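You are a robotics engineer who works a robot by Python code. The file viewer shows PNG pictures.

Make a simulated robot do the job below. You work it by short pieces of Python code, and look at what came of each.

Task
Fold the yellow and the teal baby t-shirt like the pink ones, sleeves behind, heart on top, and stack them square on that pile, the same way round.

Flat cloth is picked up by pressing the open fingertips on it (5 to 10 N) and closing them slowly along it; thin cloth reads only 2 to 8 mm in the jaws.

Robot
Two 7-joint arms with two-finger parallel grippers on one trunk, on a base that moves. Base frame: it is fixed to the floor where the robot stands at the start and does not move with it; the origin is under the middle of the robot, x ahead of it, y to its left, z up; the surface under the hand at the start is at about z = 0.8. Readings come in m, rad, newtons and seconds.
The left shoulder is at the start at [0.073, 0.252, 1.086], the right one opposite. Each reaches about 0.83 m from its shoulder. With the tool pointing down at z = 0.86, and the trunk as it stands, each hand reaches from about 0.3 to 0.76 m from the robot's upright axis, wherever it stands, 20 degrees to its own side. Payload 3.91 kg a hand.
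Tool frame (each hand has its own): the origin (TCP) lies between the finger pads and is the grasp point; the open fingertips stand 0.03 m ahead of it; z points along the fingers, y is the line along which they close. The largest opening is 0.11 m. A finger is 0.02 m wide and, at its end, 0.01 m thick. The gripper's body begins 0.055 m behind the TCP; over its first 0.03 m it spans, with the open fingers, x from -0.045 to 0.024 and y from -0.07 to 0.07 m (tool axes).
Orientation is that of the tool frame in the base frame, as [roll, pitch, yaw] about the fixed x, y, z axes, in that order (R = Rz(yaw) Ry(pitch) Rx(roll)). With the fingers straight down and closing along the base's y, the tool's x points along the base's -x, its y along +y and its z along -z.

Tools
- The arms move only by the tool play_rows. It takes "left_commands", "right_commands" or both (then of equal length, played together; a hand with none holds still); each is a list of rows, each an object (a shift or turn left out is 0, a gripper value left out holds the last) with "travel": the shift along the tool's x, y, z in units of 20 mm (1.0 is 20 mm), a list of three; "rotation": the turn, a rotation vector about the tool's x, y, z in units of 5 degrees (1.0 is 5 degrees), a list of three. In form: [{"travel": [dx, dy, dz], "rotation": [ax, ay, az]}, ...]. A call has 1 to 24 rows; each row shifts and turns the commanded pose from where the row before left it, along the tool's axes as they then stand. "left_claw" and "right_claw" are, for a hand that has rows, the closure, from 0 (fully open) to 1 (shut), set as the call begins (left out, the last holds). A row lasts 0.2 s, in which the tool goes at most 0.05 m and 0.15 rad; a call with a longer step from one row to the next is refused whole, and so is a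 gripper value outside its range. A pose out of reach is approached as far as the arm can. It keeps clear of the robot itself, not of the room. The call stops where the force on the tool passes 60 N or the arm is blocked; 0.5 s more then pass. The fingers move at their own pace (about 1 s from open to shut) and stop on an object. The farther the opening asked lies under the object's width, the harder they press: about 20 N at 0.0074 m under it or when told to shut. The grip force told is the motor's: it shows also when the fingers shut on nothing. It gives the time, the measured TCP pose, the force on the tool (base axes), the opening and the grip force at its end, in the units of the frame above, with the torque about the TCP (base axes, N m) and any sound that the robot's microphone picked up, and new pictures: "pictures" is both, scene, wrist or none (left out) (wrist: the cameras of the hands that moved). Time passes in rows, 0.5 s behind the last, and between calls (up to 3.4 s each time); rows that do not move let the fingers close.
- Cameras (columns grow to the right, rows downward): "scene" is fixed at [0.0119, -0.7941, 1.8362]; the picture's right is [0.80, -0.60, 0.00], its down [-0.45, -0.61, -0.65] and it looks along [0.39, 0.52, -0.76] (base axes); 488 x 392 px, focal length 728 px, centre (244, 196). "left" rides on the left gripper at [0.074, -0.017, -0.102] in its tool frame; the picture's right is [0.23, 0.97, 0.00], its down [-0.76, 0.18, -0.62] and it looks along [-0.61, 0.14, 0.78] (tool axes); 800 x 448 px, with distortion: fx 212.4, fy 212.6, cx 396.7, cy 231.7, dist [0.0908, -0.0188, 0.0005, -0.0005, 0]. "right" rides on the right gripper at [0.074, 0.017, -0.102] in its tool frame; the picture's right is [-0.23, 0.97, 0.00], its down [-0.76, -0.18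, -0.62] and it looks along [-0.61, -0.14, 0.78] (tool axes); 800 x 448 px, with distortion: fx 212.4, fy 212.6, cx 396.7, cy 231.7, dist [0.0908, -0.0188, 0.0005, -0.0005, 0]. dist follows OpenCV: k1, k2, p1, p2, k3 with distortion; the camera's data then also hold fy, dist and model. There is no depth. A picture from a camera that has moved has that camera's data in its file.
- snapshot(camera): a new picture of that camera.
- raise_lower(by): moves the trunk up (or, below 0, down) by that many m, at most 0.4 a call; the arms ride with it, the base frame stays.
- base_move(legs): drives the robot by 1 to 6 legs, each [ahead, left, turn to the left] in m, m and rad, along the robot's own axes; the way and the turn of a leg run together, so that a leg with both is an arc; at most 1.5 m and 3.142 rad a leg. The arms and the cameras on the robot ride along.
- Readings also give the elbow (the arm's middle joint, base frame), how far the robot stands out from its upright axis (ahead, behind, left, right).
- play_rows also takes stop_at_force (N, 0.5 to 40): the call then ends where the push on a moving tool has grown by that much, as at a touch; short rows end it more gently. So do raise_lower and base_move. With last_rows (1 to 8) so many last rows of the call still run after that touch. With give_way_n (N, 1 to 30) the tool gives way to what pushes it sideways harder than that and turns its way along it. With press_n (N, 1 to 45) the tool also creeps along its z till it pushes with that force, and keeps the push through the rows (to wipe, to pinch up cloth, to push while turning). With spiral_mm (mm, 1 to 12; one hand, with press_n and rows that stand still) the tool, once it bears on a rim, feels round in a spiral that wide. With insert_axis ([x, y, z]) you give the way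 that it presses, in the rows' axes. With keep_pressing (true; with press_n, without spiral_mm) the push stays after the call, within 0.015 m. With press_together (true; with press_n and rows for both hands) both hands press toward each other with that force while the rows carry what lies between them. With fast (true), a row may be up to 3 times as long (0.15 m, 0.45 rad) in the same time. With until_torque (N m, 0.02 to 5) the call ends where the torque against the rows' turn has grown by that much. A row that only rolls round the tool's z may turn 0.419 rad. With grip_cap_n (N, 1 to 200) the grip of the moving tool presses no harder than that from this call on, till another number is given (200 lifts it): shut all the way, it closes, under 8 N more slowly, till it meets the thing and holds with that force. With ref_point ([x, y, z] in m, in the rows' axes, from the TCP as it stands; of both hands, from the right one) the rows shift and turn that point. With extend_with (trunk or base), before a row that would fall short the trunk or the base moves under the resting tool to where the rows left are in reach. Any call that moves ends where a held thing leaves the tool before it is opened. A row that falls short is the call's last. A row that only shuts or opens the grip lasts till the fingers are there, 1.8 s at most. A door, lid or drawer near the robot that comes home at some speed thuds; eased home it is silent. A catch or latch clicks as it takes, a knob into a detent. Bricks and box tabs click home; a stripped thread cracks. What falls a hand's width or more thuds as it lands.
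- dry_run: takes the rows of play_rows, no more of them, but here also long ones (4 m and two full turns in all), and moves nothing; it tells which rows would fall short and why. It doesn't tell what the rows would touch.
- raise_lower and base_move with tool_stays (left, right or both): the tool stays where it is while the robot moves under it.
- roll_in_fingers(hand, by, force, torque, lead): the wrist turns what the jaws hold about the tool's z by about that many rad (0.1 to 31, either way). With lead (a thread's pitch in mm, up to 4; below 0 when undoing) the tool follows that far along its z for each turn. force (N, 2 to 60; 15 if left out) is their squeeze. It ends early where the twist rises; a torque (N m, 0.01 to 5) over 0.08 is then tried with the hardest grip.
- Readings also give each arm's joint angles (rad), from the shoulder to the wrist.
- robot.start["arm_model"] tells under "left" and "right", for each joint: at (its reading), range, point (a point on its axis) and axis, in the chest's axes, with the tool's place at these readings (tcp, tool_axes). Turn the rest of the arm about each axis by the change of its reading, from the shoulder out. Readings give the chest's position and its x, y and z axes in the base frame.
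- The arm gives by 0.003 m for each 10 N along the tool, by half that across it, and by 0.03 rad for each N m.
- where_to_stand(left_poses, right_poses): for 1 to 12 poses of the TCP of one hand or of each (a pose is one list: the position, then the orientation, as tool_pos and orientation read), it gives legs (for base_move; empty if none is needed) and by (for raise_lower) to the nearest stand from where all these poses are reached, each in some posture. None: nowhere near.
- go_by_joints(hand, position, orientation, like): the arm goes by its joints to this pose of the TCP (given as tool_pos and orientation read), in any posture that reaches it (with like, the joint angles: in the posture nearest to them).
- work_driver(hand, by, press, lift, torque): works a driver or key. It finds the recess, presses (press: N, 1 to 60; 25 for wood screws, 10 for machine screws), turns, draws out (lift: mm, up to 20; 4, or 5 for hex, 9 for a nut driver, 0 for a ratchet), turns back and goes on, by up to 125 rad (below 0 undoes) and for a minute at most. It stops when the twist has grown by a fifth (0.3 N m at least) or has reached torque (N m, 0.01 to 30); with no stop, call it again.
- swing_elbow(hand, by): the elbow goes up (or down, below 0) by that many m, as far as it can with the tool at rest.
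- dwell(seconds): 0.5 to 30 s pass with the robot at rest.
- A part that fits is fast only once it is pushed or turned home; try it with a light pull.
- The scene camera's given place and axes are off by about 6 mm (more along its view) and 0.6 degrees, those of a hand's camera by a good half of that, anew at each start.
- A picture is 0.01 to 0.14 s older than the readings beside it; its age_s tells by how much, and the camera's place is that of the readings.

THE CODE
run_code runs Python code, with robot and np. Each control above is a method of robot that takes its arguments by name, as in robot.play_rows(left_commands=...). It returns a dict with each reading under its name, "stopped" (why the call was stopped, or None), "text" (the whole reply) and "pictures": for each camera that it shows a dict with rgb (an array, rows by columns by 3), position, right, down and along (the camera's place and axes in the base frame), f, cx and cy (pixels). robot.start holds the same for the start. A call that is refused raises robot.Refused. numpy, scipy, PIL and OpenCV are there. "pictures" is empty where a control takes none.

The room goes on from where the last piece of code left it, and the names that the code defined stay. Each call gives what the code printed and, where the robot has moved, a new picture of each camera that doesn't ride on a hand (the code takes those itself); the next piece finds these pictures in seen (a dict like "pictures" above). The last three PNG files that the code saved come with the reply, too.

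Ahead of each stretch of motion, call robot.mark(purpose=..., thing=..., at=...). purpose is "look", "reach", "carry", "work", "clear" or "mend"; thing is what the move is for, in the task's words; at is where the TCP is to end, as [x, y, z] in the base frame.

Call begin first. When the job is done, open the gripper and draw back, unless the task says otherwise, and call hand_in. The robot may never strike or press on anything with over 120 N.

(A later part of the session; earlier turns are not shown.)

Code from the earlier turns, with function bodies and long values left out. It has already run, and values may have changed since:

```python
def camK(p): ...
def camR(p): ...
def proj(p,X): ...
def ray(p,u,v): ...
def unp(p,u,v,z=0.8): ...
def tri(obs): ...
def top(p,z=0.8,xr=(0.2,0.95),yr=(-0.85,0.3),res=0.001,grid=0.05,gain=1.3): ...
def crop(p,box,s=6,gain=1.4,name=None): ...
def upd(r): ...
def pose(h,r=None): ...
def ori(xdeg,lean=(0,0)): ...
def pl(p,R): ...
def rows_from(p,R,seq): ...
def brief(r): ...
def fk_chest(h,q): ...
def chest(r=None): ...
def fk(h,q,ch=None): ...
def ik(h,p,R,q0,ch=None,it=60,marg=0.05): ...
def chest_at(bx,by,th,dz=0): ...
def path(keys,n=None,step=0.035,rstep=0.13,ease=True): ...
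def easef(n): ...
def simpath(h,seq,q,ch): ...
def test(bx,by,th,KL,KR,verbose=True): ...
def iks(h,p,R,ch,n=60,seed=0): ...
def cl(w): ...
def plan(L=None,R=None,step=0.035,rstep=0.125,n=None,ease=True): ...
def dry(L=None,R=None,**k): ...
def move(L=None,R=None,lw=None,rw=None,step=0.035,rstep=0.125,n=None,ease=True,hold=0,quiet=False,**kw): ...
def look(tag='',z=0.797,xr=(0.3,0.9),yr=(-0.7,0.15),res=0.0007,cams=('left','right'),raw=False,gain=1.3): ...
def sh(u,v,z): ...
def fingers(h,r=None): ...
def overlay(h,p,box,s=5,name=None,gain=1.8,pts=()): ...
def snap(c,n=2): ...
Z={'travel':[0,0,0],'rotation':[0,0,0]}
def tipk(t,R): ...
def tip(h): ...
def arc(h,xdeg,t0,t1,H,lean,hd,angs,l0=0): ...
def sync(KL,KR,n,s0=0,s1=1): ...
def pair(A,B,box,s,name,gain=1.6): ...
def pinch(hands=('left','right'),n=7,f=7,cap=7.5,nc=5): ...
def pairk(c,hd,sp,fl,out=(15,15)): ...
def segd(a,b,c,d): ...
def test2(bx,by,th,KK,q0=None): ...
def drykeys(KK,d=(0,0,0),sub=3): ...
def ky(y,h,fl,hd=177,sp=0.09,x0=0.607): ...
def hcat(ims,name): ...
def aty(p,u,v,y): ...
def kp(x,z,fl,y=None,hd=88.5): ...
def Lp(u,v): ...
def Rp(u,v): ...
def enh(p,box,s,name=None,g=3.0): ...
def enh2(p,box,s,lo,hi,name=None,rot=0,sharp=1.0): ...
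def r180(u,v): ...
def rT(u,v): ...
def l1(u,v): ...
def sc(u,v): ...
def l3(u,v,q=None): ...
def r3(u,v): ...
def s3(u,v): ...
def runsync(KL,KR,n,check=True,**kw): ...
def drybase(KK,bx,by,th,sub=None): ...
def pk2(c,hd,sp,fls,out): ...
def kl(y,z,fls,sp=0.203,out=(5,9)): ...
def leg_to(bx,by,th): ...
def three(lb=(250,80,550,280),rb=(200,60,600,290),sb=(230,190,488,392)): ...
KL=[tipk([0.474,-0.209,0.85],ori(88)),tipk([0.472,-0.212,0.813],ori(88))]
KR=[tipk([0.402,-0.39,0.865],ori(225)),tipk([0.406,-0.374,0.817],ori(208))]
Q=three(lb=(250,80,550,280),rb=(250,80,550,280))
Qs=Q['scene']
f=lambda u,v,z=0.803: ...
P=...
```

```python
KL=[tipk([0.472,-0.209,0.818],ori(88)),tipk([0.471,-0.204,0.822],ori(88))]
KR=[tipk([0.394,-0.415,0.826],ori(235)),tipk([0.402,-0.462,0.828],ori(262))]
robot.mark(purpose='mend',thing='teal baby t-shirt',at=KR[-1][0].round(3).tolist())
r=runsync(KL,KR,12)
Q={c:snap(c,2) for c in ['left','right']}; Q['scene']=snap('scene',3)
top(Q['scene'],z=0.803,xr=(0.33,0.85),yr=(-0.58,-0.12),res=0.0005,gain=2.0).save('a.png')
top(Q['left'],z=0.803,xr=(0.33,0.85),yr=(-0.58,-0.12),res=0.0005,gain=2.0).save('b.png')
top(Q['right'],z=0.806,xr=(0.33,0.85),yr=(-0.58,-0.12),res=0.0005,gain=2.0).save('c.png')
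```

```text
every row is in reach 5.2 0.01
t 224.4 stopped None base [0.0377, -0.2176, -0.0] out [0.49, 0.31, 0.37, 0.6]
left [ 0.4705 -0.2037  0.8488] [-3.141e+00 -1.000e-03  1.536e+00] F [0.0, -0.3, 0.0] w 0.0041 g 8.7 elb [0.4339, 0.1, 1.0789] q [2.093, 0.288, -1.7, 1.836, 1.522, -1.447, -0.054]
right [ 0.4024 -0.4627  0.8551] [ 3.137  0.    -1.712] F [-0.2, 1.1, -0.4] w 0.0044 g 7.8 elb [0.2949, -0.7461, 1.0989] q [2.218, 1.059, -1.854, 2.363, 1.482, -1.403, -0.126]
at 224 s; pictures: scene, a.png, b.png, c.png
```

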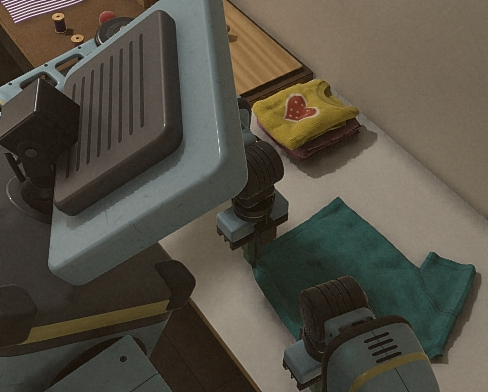

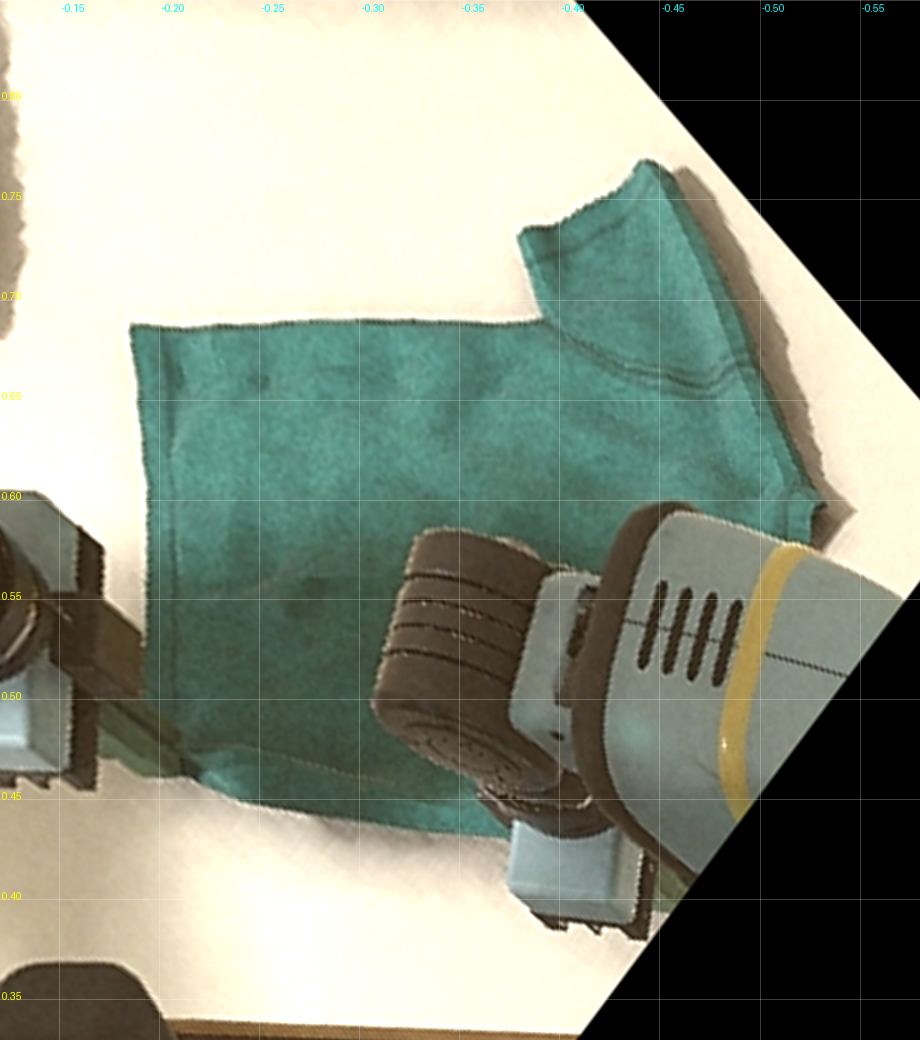

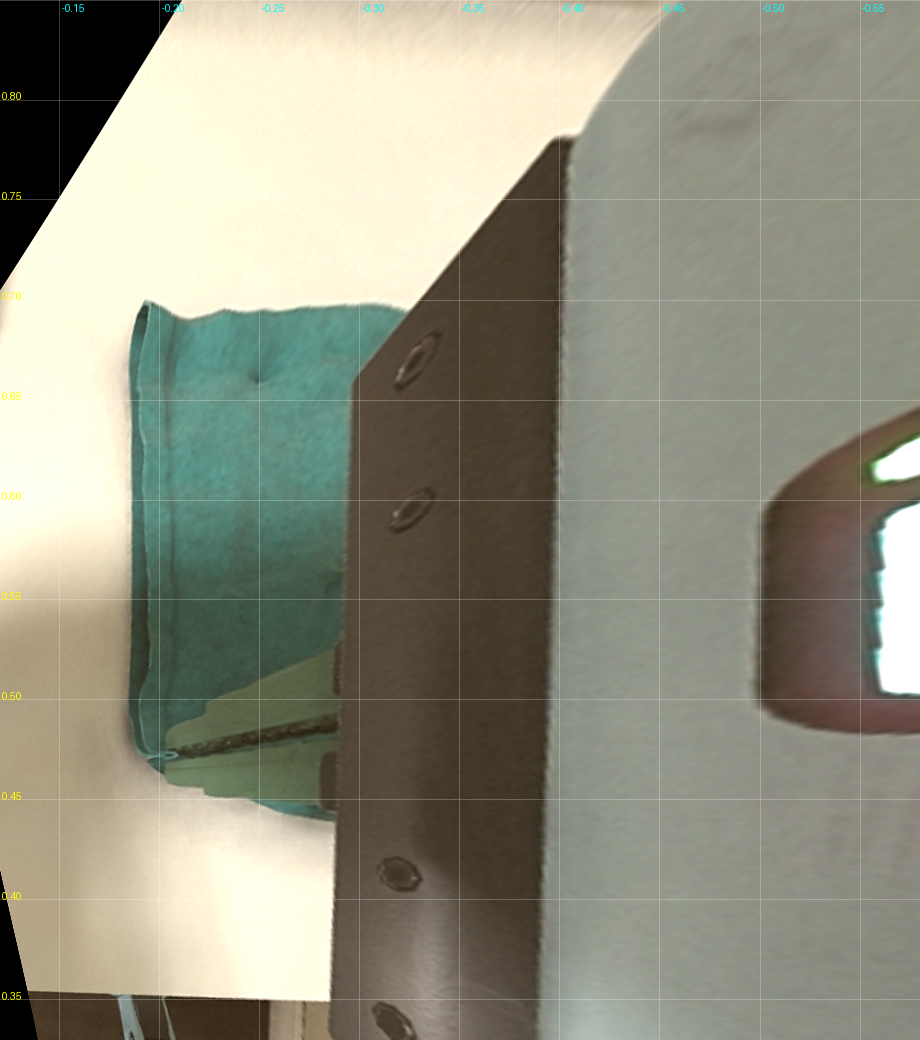

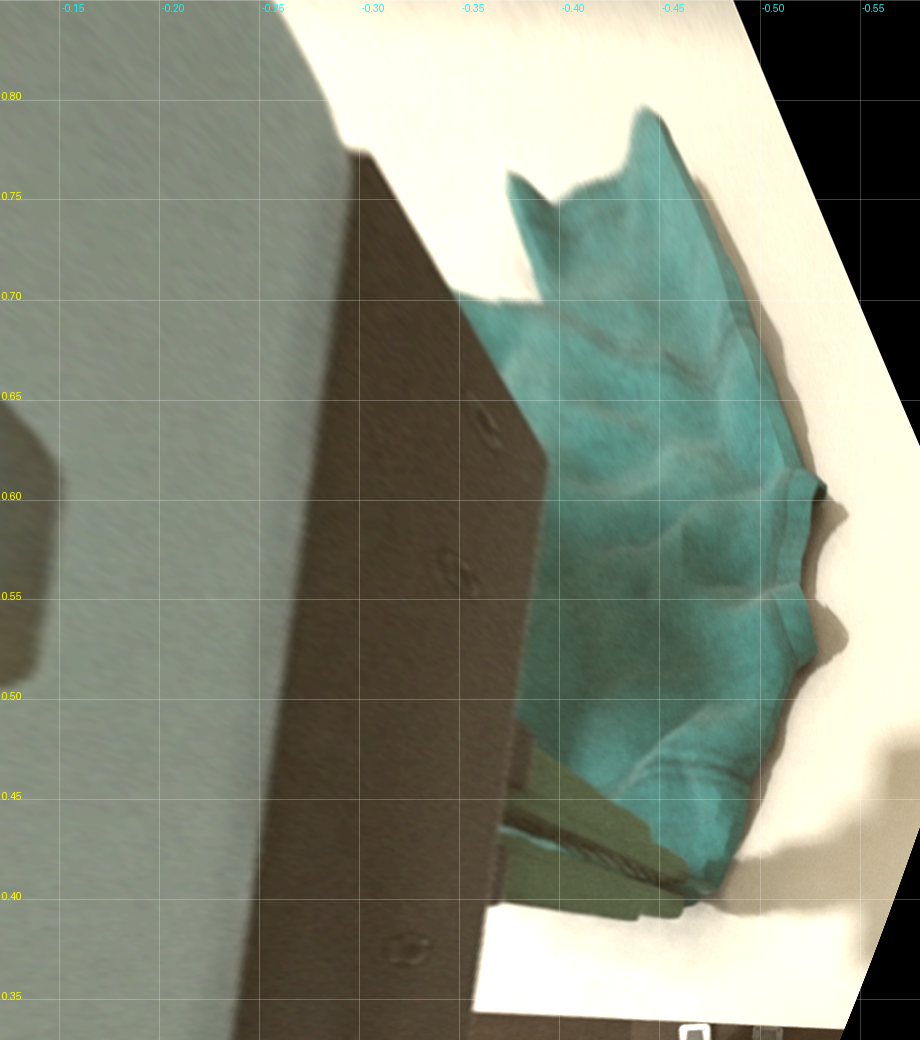

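```python
angs=[30,60,90,120,150,180]
KL=arc('left',90,np.array([0.4705,-0.204,0.821]),np.array([0.501,-0.204,0.822]),0.014,40,0,angs)
KR=arc('right',268,np.array([0.4024,-0.4627,0.826]),np.array([0.573,-0.4627,0.830]),0.068,40,0,angs)
robot.mark(purpose='work',thing='teal baby t-shirt',at=KR[-1][0].round(3).tolist())
r=runsync(KL,KR,16)
def tops(xr=(0.38,0.82),yr=(-0.58,-0.12),z=0.808,res=0.0005):
    Q={c:snap(c,2) for c in ['left','right']}; Q['scene']=snap('scene',3)
    for c,n in zip(['scene','left','right'],'abc'): top(Q[c],z=z,xr=xr,yr=yr,res=res,gain=2.0).save(n+'.png')
    return Q
Q=three(lb=(150,40,650,300),rb=(150,40,650,300))
```

```text
every row is in reach 3.7 0.02
t 228.1 stopped None base [0.0377, -0.2176, -0.0] out [0.74, 0.31, 0.31, 0.41]
left [ 0.5205 -0.2039  0.8445] [-2.444  0.004  1.571] F [-0.1, -0.3, 0.1] w 0.0037 g 7.7 elb [0.436, 0.0229, 1.0301] q [1.939, 0.056, -1.593, 0.976, 2.019, -1.864, -0.592]
right [ 0.5917 -0.4614  0.8526] [ 2.445 -0.022 -1.593] F [0.1, 0.9, 0.0] w 0.0043 g 7.4 elb [0.429, -0.5601, 1.062] q [2.054, 0.358, -1.819, 0.801, 2.018, -1.981, -1.079]
at 228 s; pictures: scene, a.png, b.png, c.png
```

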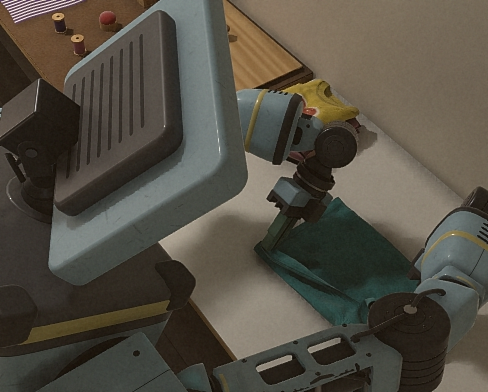

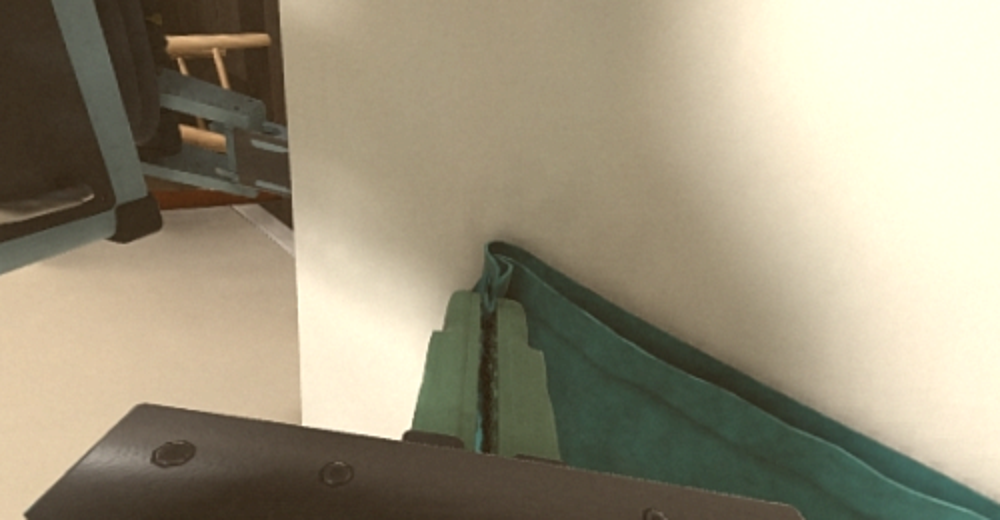

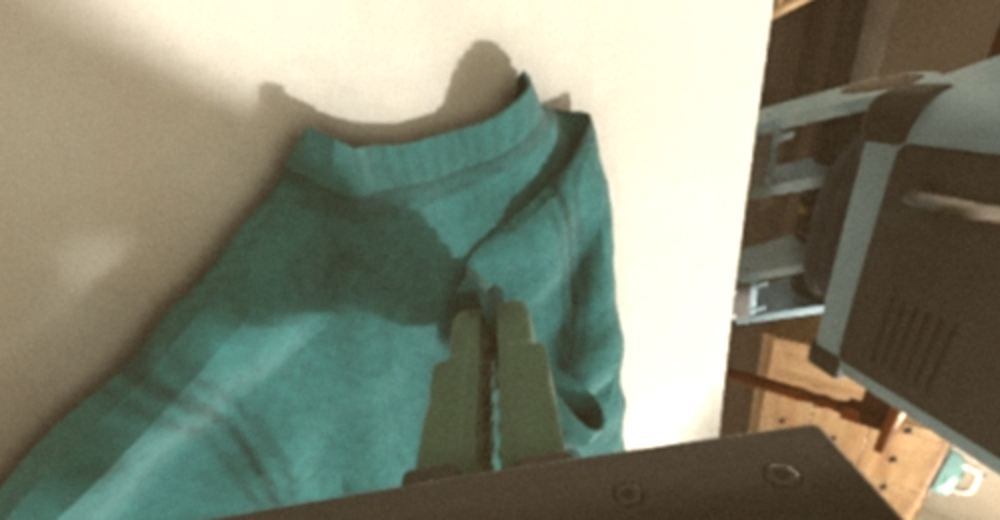

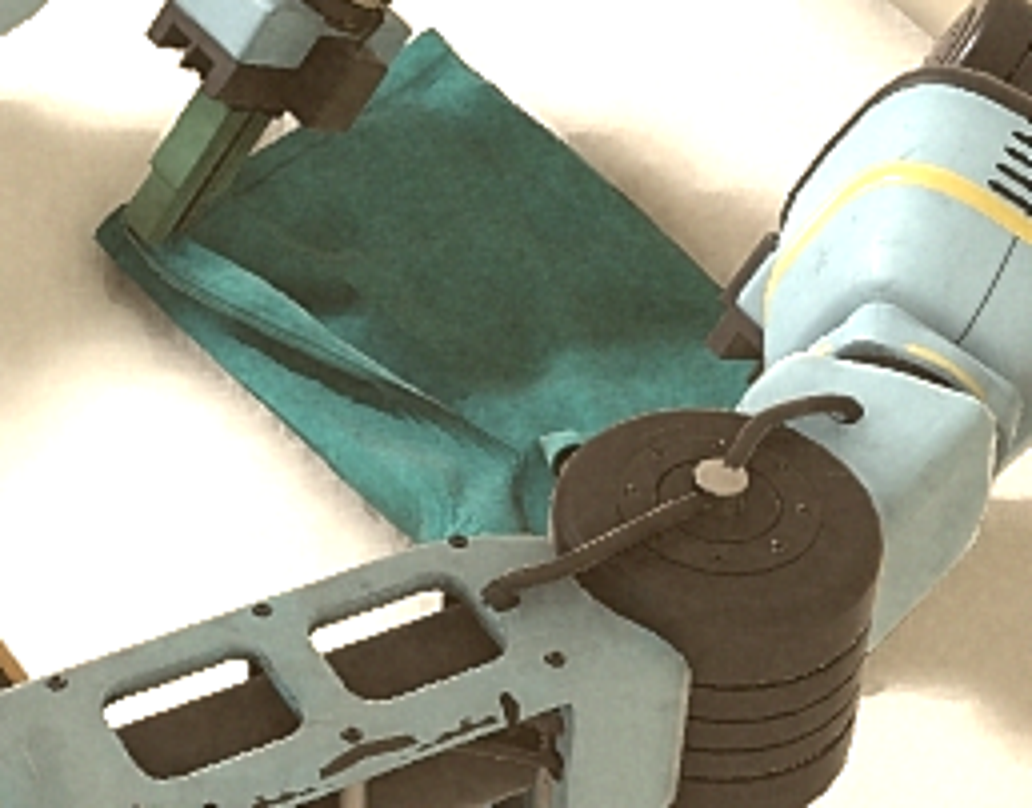

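```python
Q=tops(z=0.806,xr=(0.42,0.82))
```

```text
at 228 s; pictures: a.png, b.png, c.png
```

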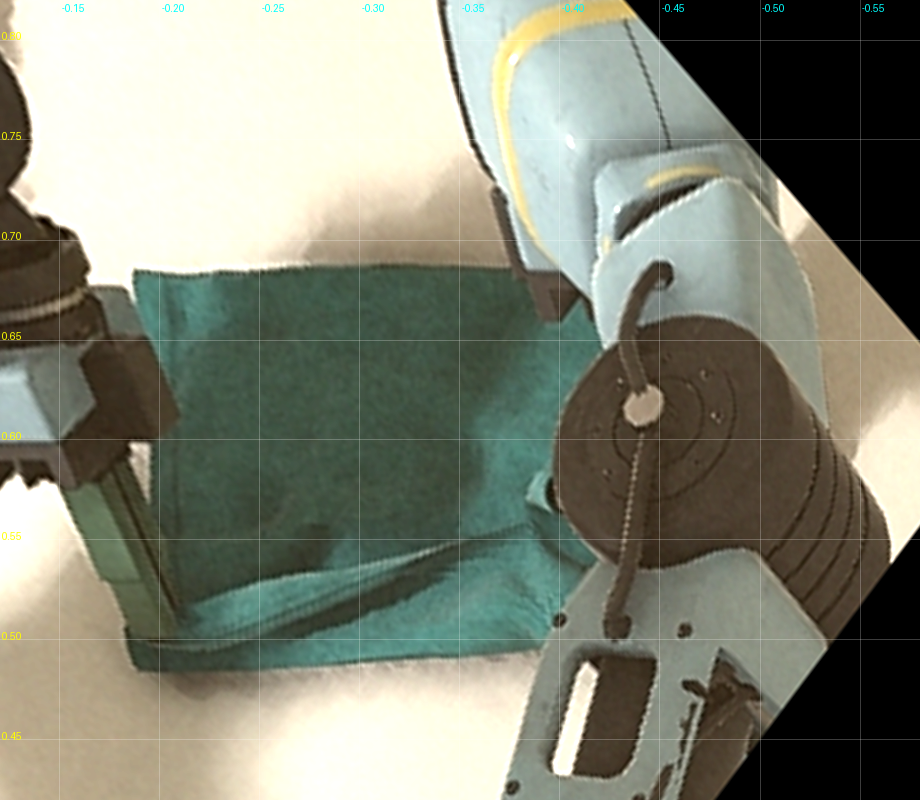

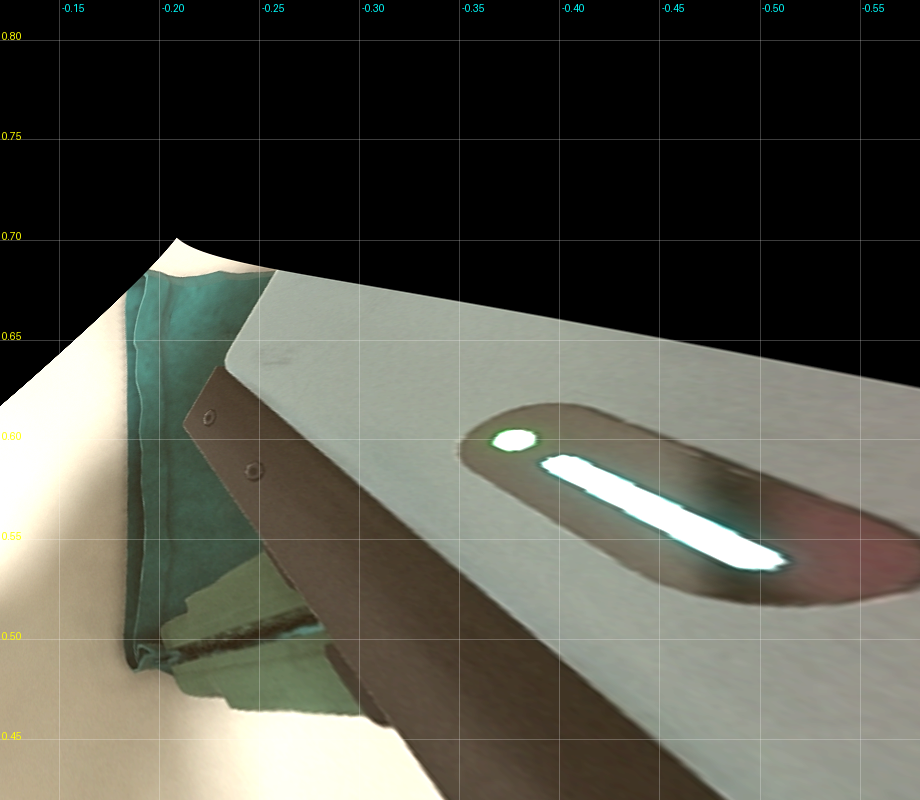

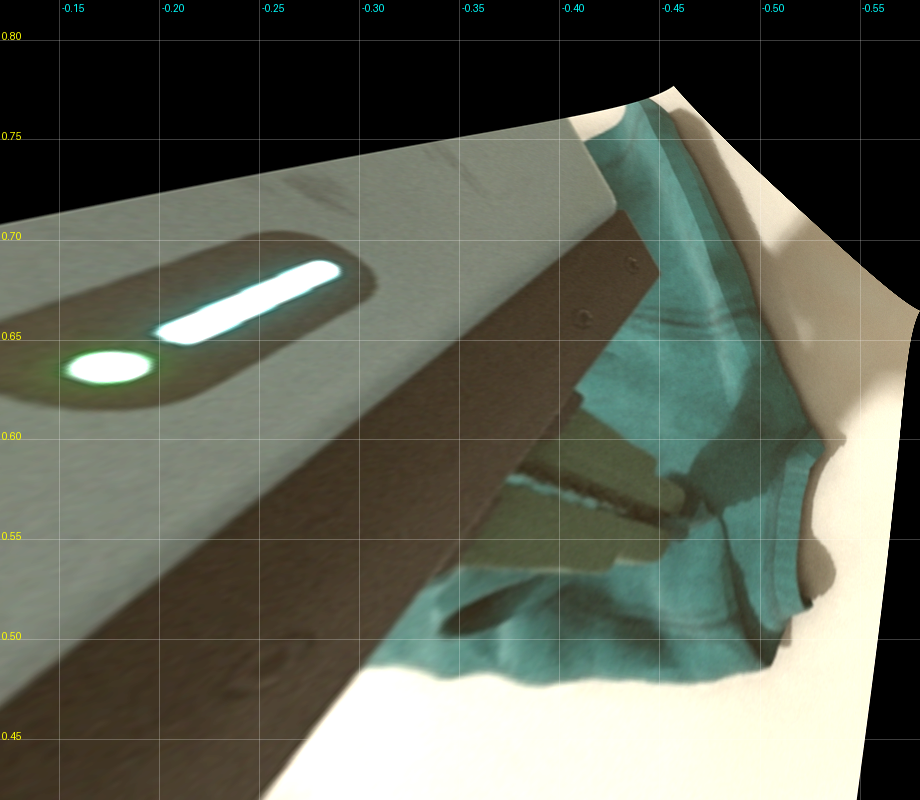

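```python
robot.mark(purpose='work',thing='teal baby t-shirt',at=[0.57,-0.204,0.848])
r=move(L=[tipk([0.509,-0.204,0.822],ori(90,(40,0)))],R=[tipk([0.575,-0.4627,0.830],ori(268,(40,0)))],n=2,ease=False,quiet=True)
r=upd(robot.play_rows(left_commands=[Z]*2,right_commands=[Z]*2,left_claw=cl(0.03),right_claw=cl(0.03)))
KL=[tipk([0.535,-0.205,0.819],ori(90,(18,0))),tipk([0.568,-0.206,0.816],ori(90,(3,0))),tipk([0.595,-0.205,0.85],ori(90)),tipk([0.61,-0.203,0.90],ori(90))]
KR=[tipk([0.60,-0.461,0.827],ori(268,(18,0))),tipk([0.635,-0.459,0.825],ori(270,(3,0))),tipk([0.66,-0.455,0.86],ori(273)),tipk([0.68,-0.45,0.90],ori(277))]
r=runsync(KL,KR,16)
Q=tops(z=0.806,xr=(0.42,0.82))
```

```text
every row is in reach 6.2 0.015
t 233.6 stopped None base [0.0377, -0.2176, -0.0] out [0.7, 0.31, 0.34, 0.46]
left [ 0.6099 -0.2036  0.93  ] [3.141 0.004 1.569] F [-0.2, 0.0, -0.2] w 0.0298 g 0.1 elb [0.439, 0.0539, 1.1189] q [2.206, 0.15, -1.627, 1.236, 1.677, -1.562, -0.49]
right [ 0.68   -0.4503  0.9303] [ 3.138e+00 -2.000e-03 -1.450e+00] F [0.1, 0.7, -0.3] w 0.0303 g 0.1 elb [0.4119, -0.6011, 1.131] q [2.267, 0.492, -1.775, 1.119, 1.754, -1.524, -1.082]
at 234 s; pictures: scene, a.png, b.png, c.png
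```

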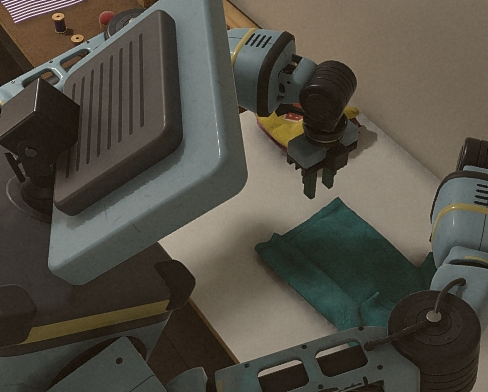

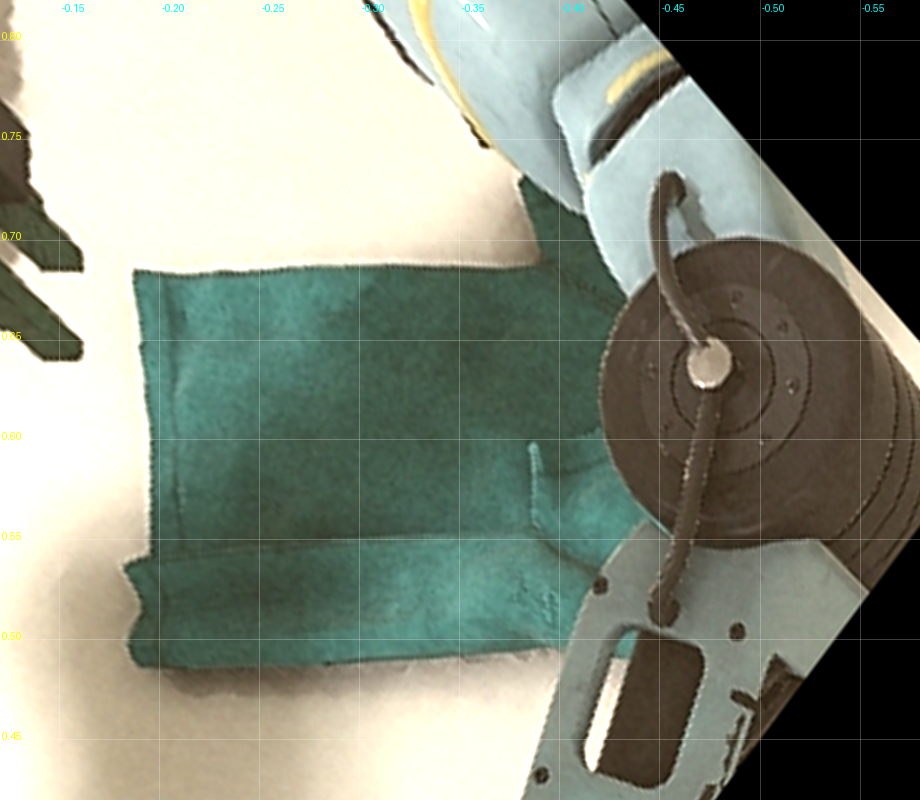

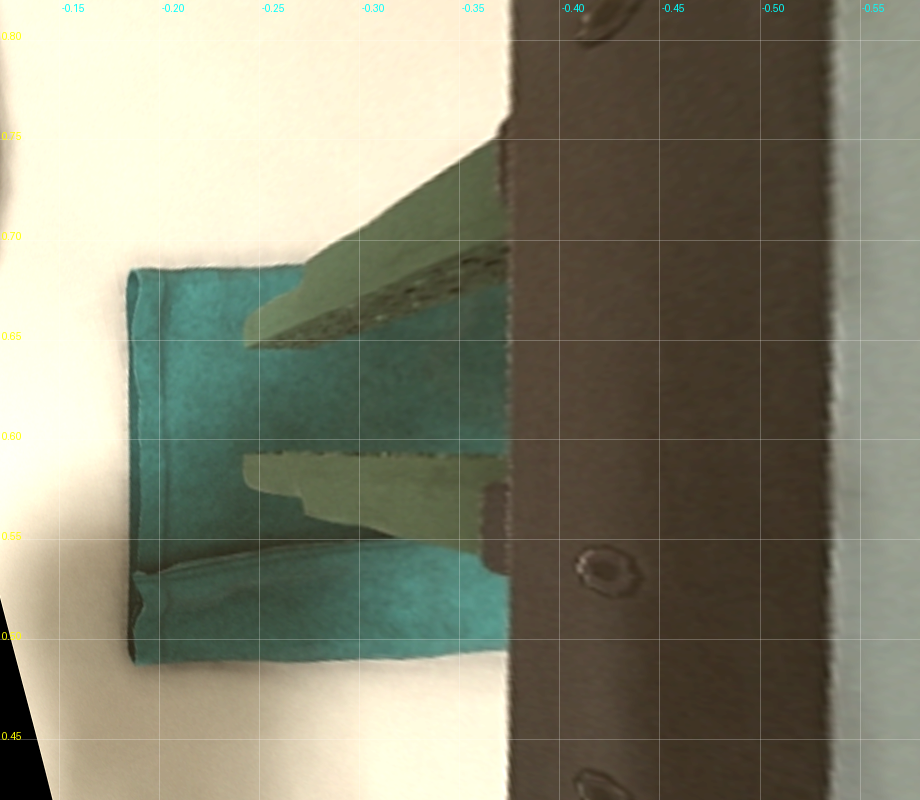

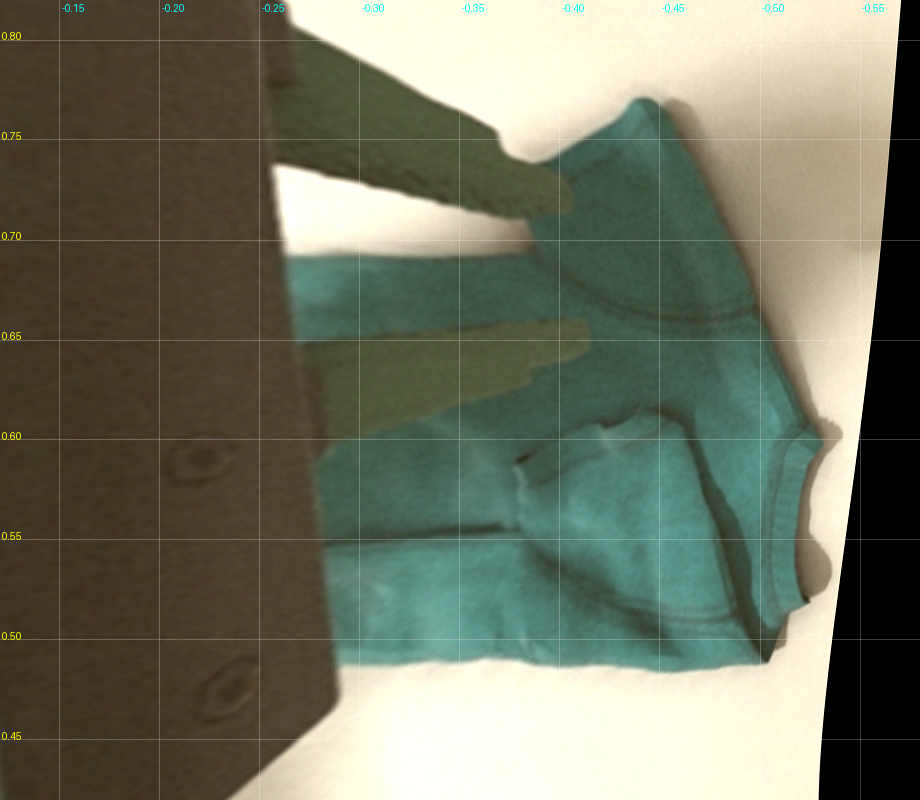

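```python
KL=[tipk([0.666,-0.200,0.812],ori(90))]; KR=[tipk([0.740,-0.441,0.818],ori(280))]
robot.mark(purpose='reach',thing='teal baby t-shirt',at=KR[-1][0].round(3).tolist())
r=upd(robot.base_move(legs=[leg_to(0.09,-0.2176,0)])); brief(r)
dry(L=KL,R=KR)
r=move(L=KL,R=KR,step=0.02)
Q={c:snap(c,2) for c in ['left','right']}
overlay('left',Q['left'],(300,100,500,260),5,'a.png',gain=2.0)
overlay('right',Q['right'],(300,100,500,260),5,'b.png',gain=2.0)
```

```text
t 235.0 stopped None base [0.0856, -0.2203, -0.002] out [0.7, 0.31, 0.34, 0.46]
left [ 0.6602 -0.204   0.9304] [3.140e+00 2.000e-03 1.567e+00] F [-0.3, 0.0, 0.1] w 0.0298 g 0.1 elb [0.49, 0.0539, 1.1191] q [2.206, 0.15, -1.627, 1.236, 1.677, -1.562, -0.49]
right [ 0.7307 -0.4505  0.9304] [ 3.138e+00 -2.000e-03 -1.452e+00] F [0.2, 0.6, 0.2] w 0.0303 g 0.0 elb [0.463, -0.6011, 1.1301] q [2.267, 0.489, -1.775, 1.115, 1.754, -1.524, -1.082]
4 rows; every row is in reach
t 236.6 stopped None base [0.0859, -0.2203, -0.002] out [0.71, 0.31, 0.34, 0.44]
left [ 0.6667 -0.2004  0.8411] [3.141e+00 2.000e-03 1.567e+00] F [-0.1, 0.0, -0.1] w 0.0298 g 0.1 elb [0.4909, 0.0511, 1.0718] q [2.068, 0.141, -1.696, 1.199, 1.585, -1.435, -0.515]
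right [ 0.7406 -0.4403  0.8471] [ 3.136e+00  2.000e-03 -1.398e+00] F [-0.3, 0.7, 0.1] w 0.0303 g 0.0 elb [0.472, -0.584, 1.085] q [2.114, 0.435, -1.773, 1.031, 1.684, -1.408, -1.157]
at 237 s; pictures: scene, a.png, b.png
```

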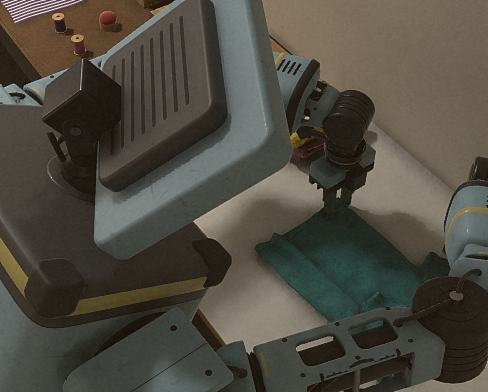

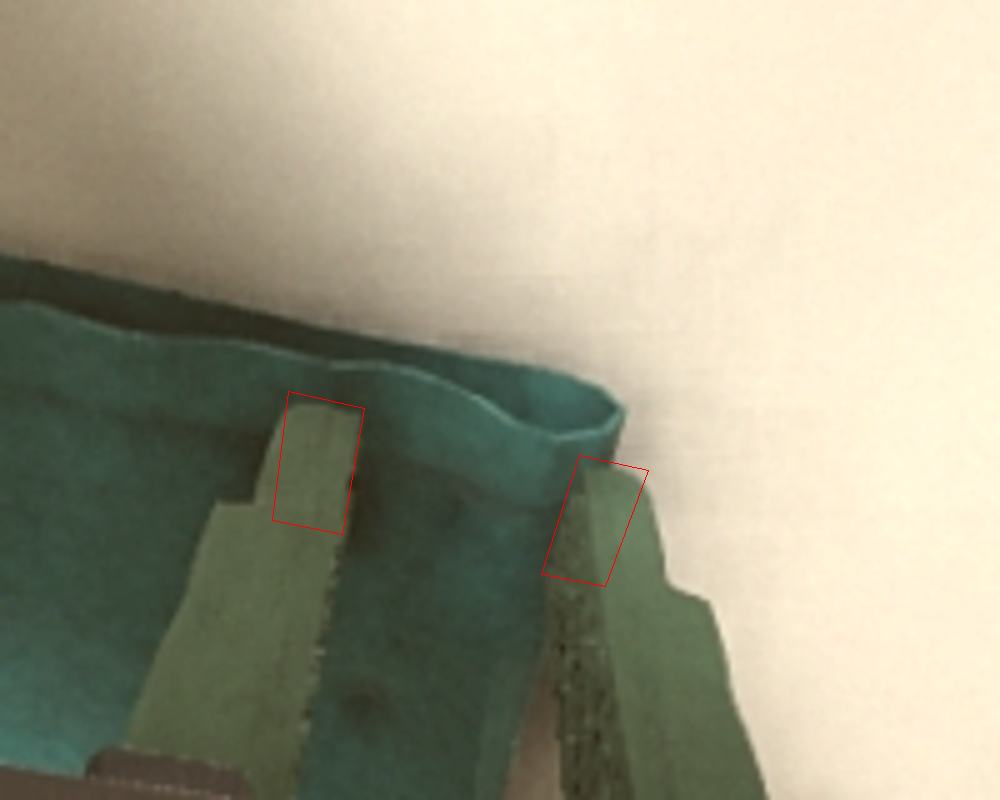

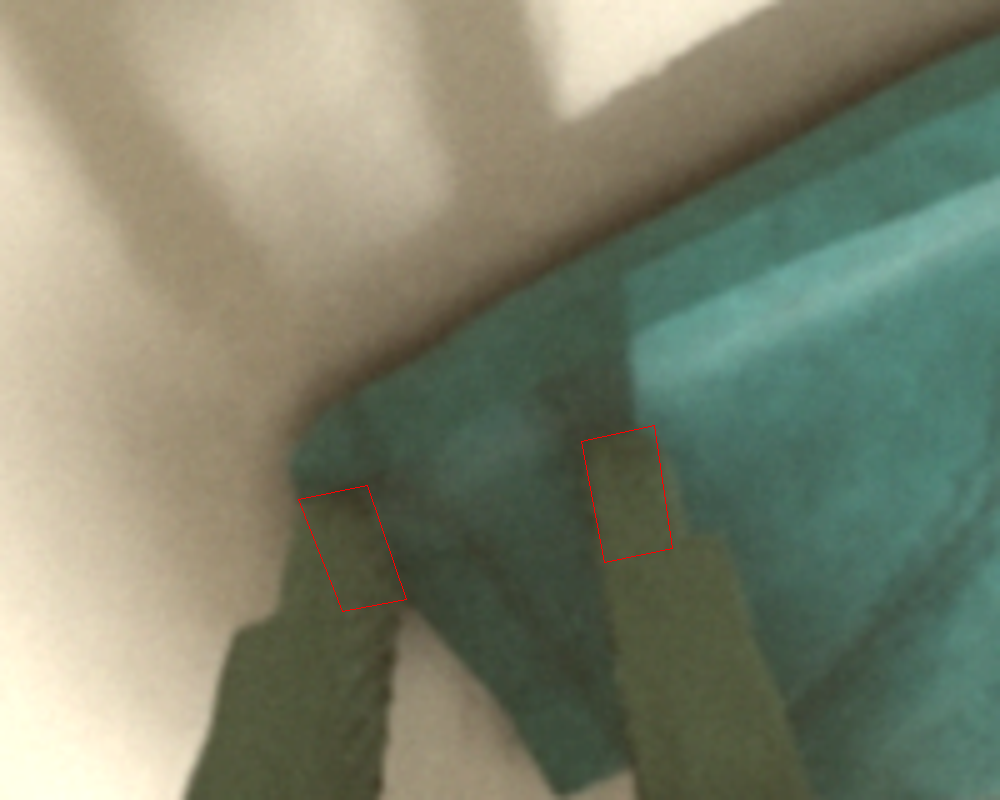

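```python
robot.mark(purpose='work',thing='teal baby t-shirt',at=[0.74,-0.44,0.834])
r=pinch(n=7,f=7,cap=8)
Q=tops(z=0.806,xr=(0.42,0.82))
```

```text
t 238.2 stopped None base [0.0859, -0.2203, -0.002] out [0.71, 0.31, 0.34, 0.44]
left [ 0.6664 -0.2001  0.8308] [3.140e+00 2.000e-03 1.567e+00] F [0.3, 0.9, 7.6] w 0.0298 g 0.0 elb [0.4908, 0.0492, 1.0651] q [2.047, 0.136, -1.7, 1.187, 1.571, -1.422, -0.52]
right [ 0.7401 -0.4406  0.8349] [-3.138  0.    -1.4  ] F [-0.7, -0.2, 7.8] w 0.0303 g 0.1 elb [0.4719, -0.5842, 1.0769] q [2.089, 0.433, -1.772, 1.028, 1.667, -1.386, -1.155]
t 241.0 stopped None base [0.0859, -0.2203, -0.002] out [0.71, 0.31, 0.34, 0.44]
left [ 0.666  -0.2003  0.8308] [3.138e+00 2.000e-03 1.571e+00] F [0.6, 0.4, 6.9] w 0.0048 g 8.5 elb [0.4911, 0.0499, 1.0648] q [2.047, 0.138, -1.698, 1.19, 1.567, -1.422, -0.513]
right [ 0.7405 -0.4405  0.8349] [-3.138e+00  2.000e-03 -1.396e+00] F [0.4, -0.1, 7.9] w 0.0049 g 9.4 elb [0.472, -0.5829, 1.0771] q [2.087, 0.433, -1.766, 1.025, 1.663, -1.388, -1.161]
at 241 s; pictures: scene, a.png, b.png, c.png
```

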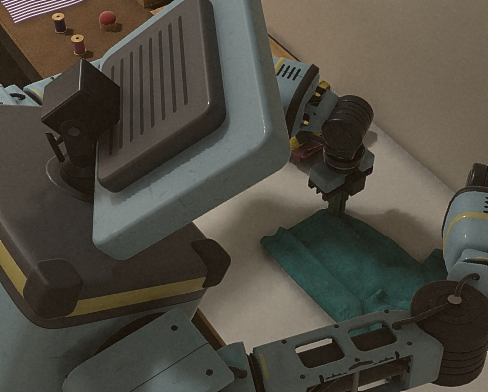

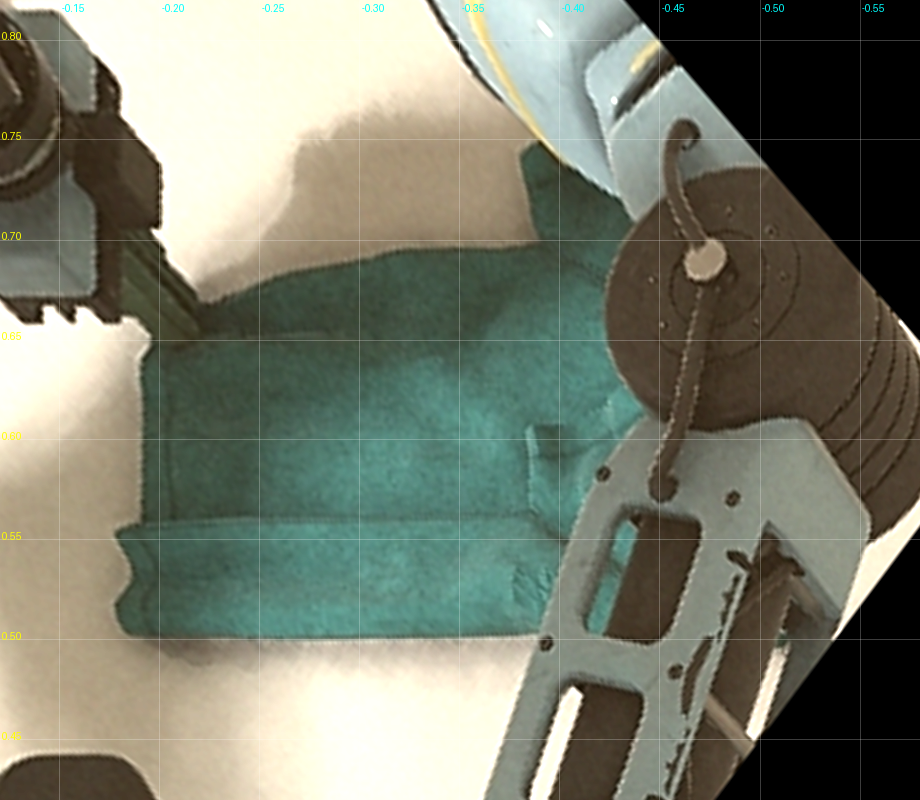

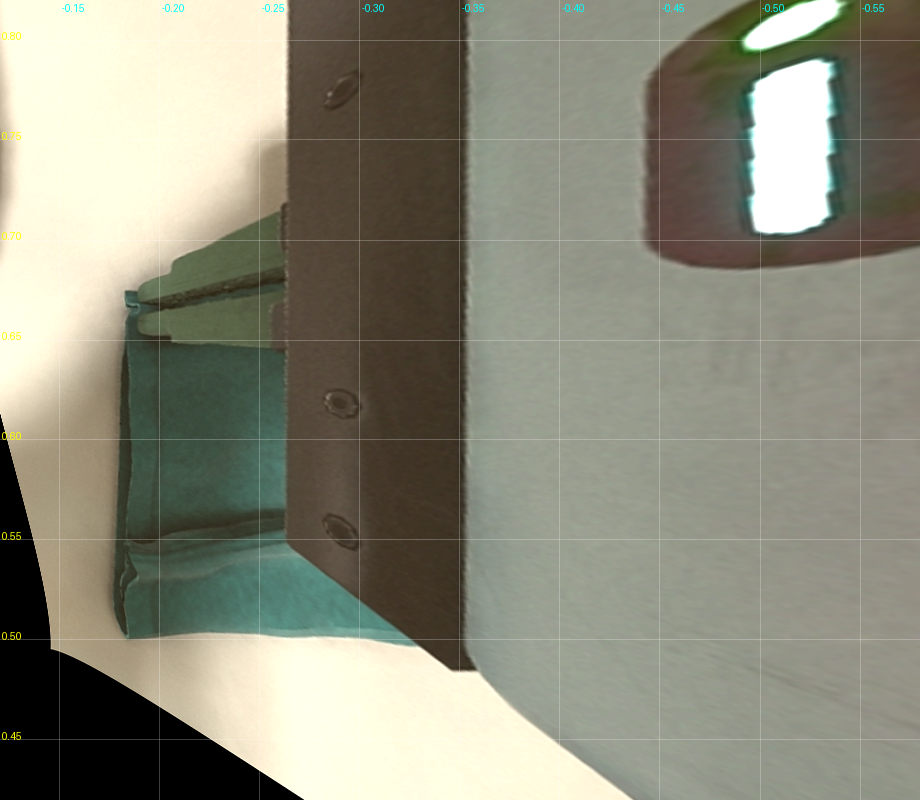

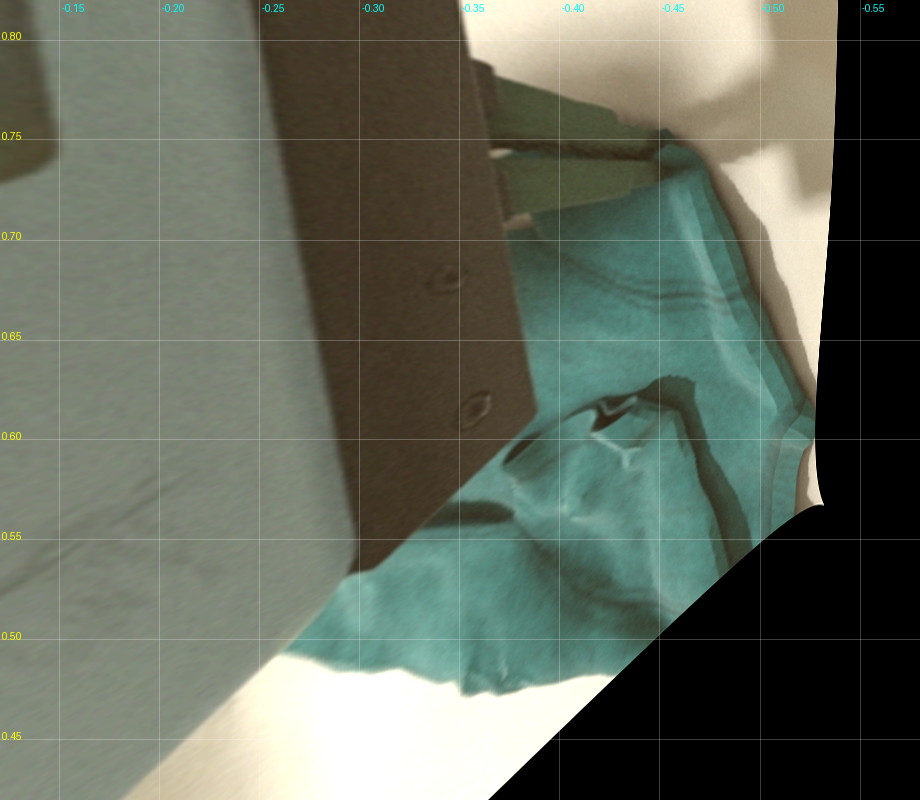

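```python
angs=[30,60,90,120,150,180]
KL=arc('left',90,np.array([0.666,-0.2003,0.806]),np.array([0.617,-0.2003,0.823]),0.026,40,180,angs)
KR=arc('right',275,np.array([0.7405,-0.4405,0.81]),np.array([0.559,-0.443,0.838]),0.082,38,180,angs)
KR=[(k[0],k[1]) for k in KR]
robot.mark(purpose='work',thing='teal baby t-shirt',at=KR[-1][0].round(3).tolist())
r=runsync(KL,KR,17)
Q=tops(z=0.808,xr=(0.42,0.82))
```

```text
every row is in reach 3.1 0.021
t 244.9 stopped None base [0.0859, -0.2203, -0.002] out [0.54, 0.31, 0.37, 0.59]
left [ 0.5981 -0.1999  0.842 ] [ 2.448 -0.004  1.569] F [-0.2, -0.1, 0.1] w 0.0044 g 8.0 elb [0.4871, 0.0919, 1.0882] q [2.14, 0.26, -1.913, 1.96, 0.777, -1.414, 0.307]
right [ 0.541  -0.4433  0.8577] [-2.487 -0.054 -1.499] F [0.3, 0.9, 0.1] w 0.0046 g 8.2 elb [0.3612, -0.736, 1.085] q [2.152, 1.002, -1.937, 2.433, 0.658, -1.316, -0.038]
at 245 s; pictures: scene, a.png, b.png, c.png
```

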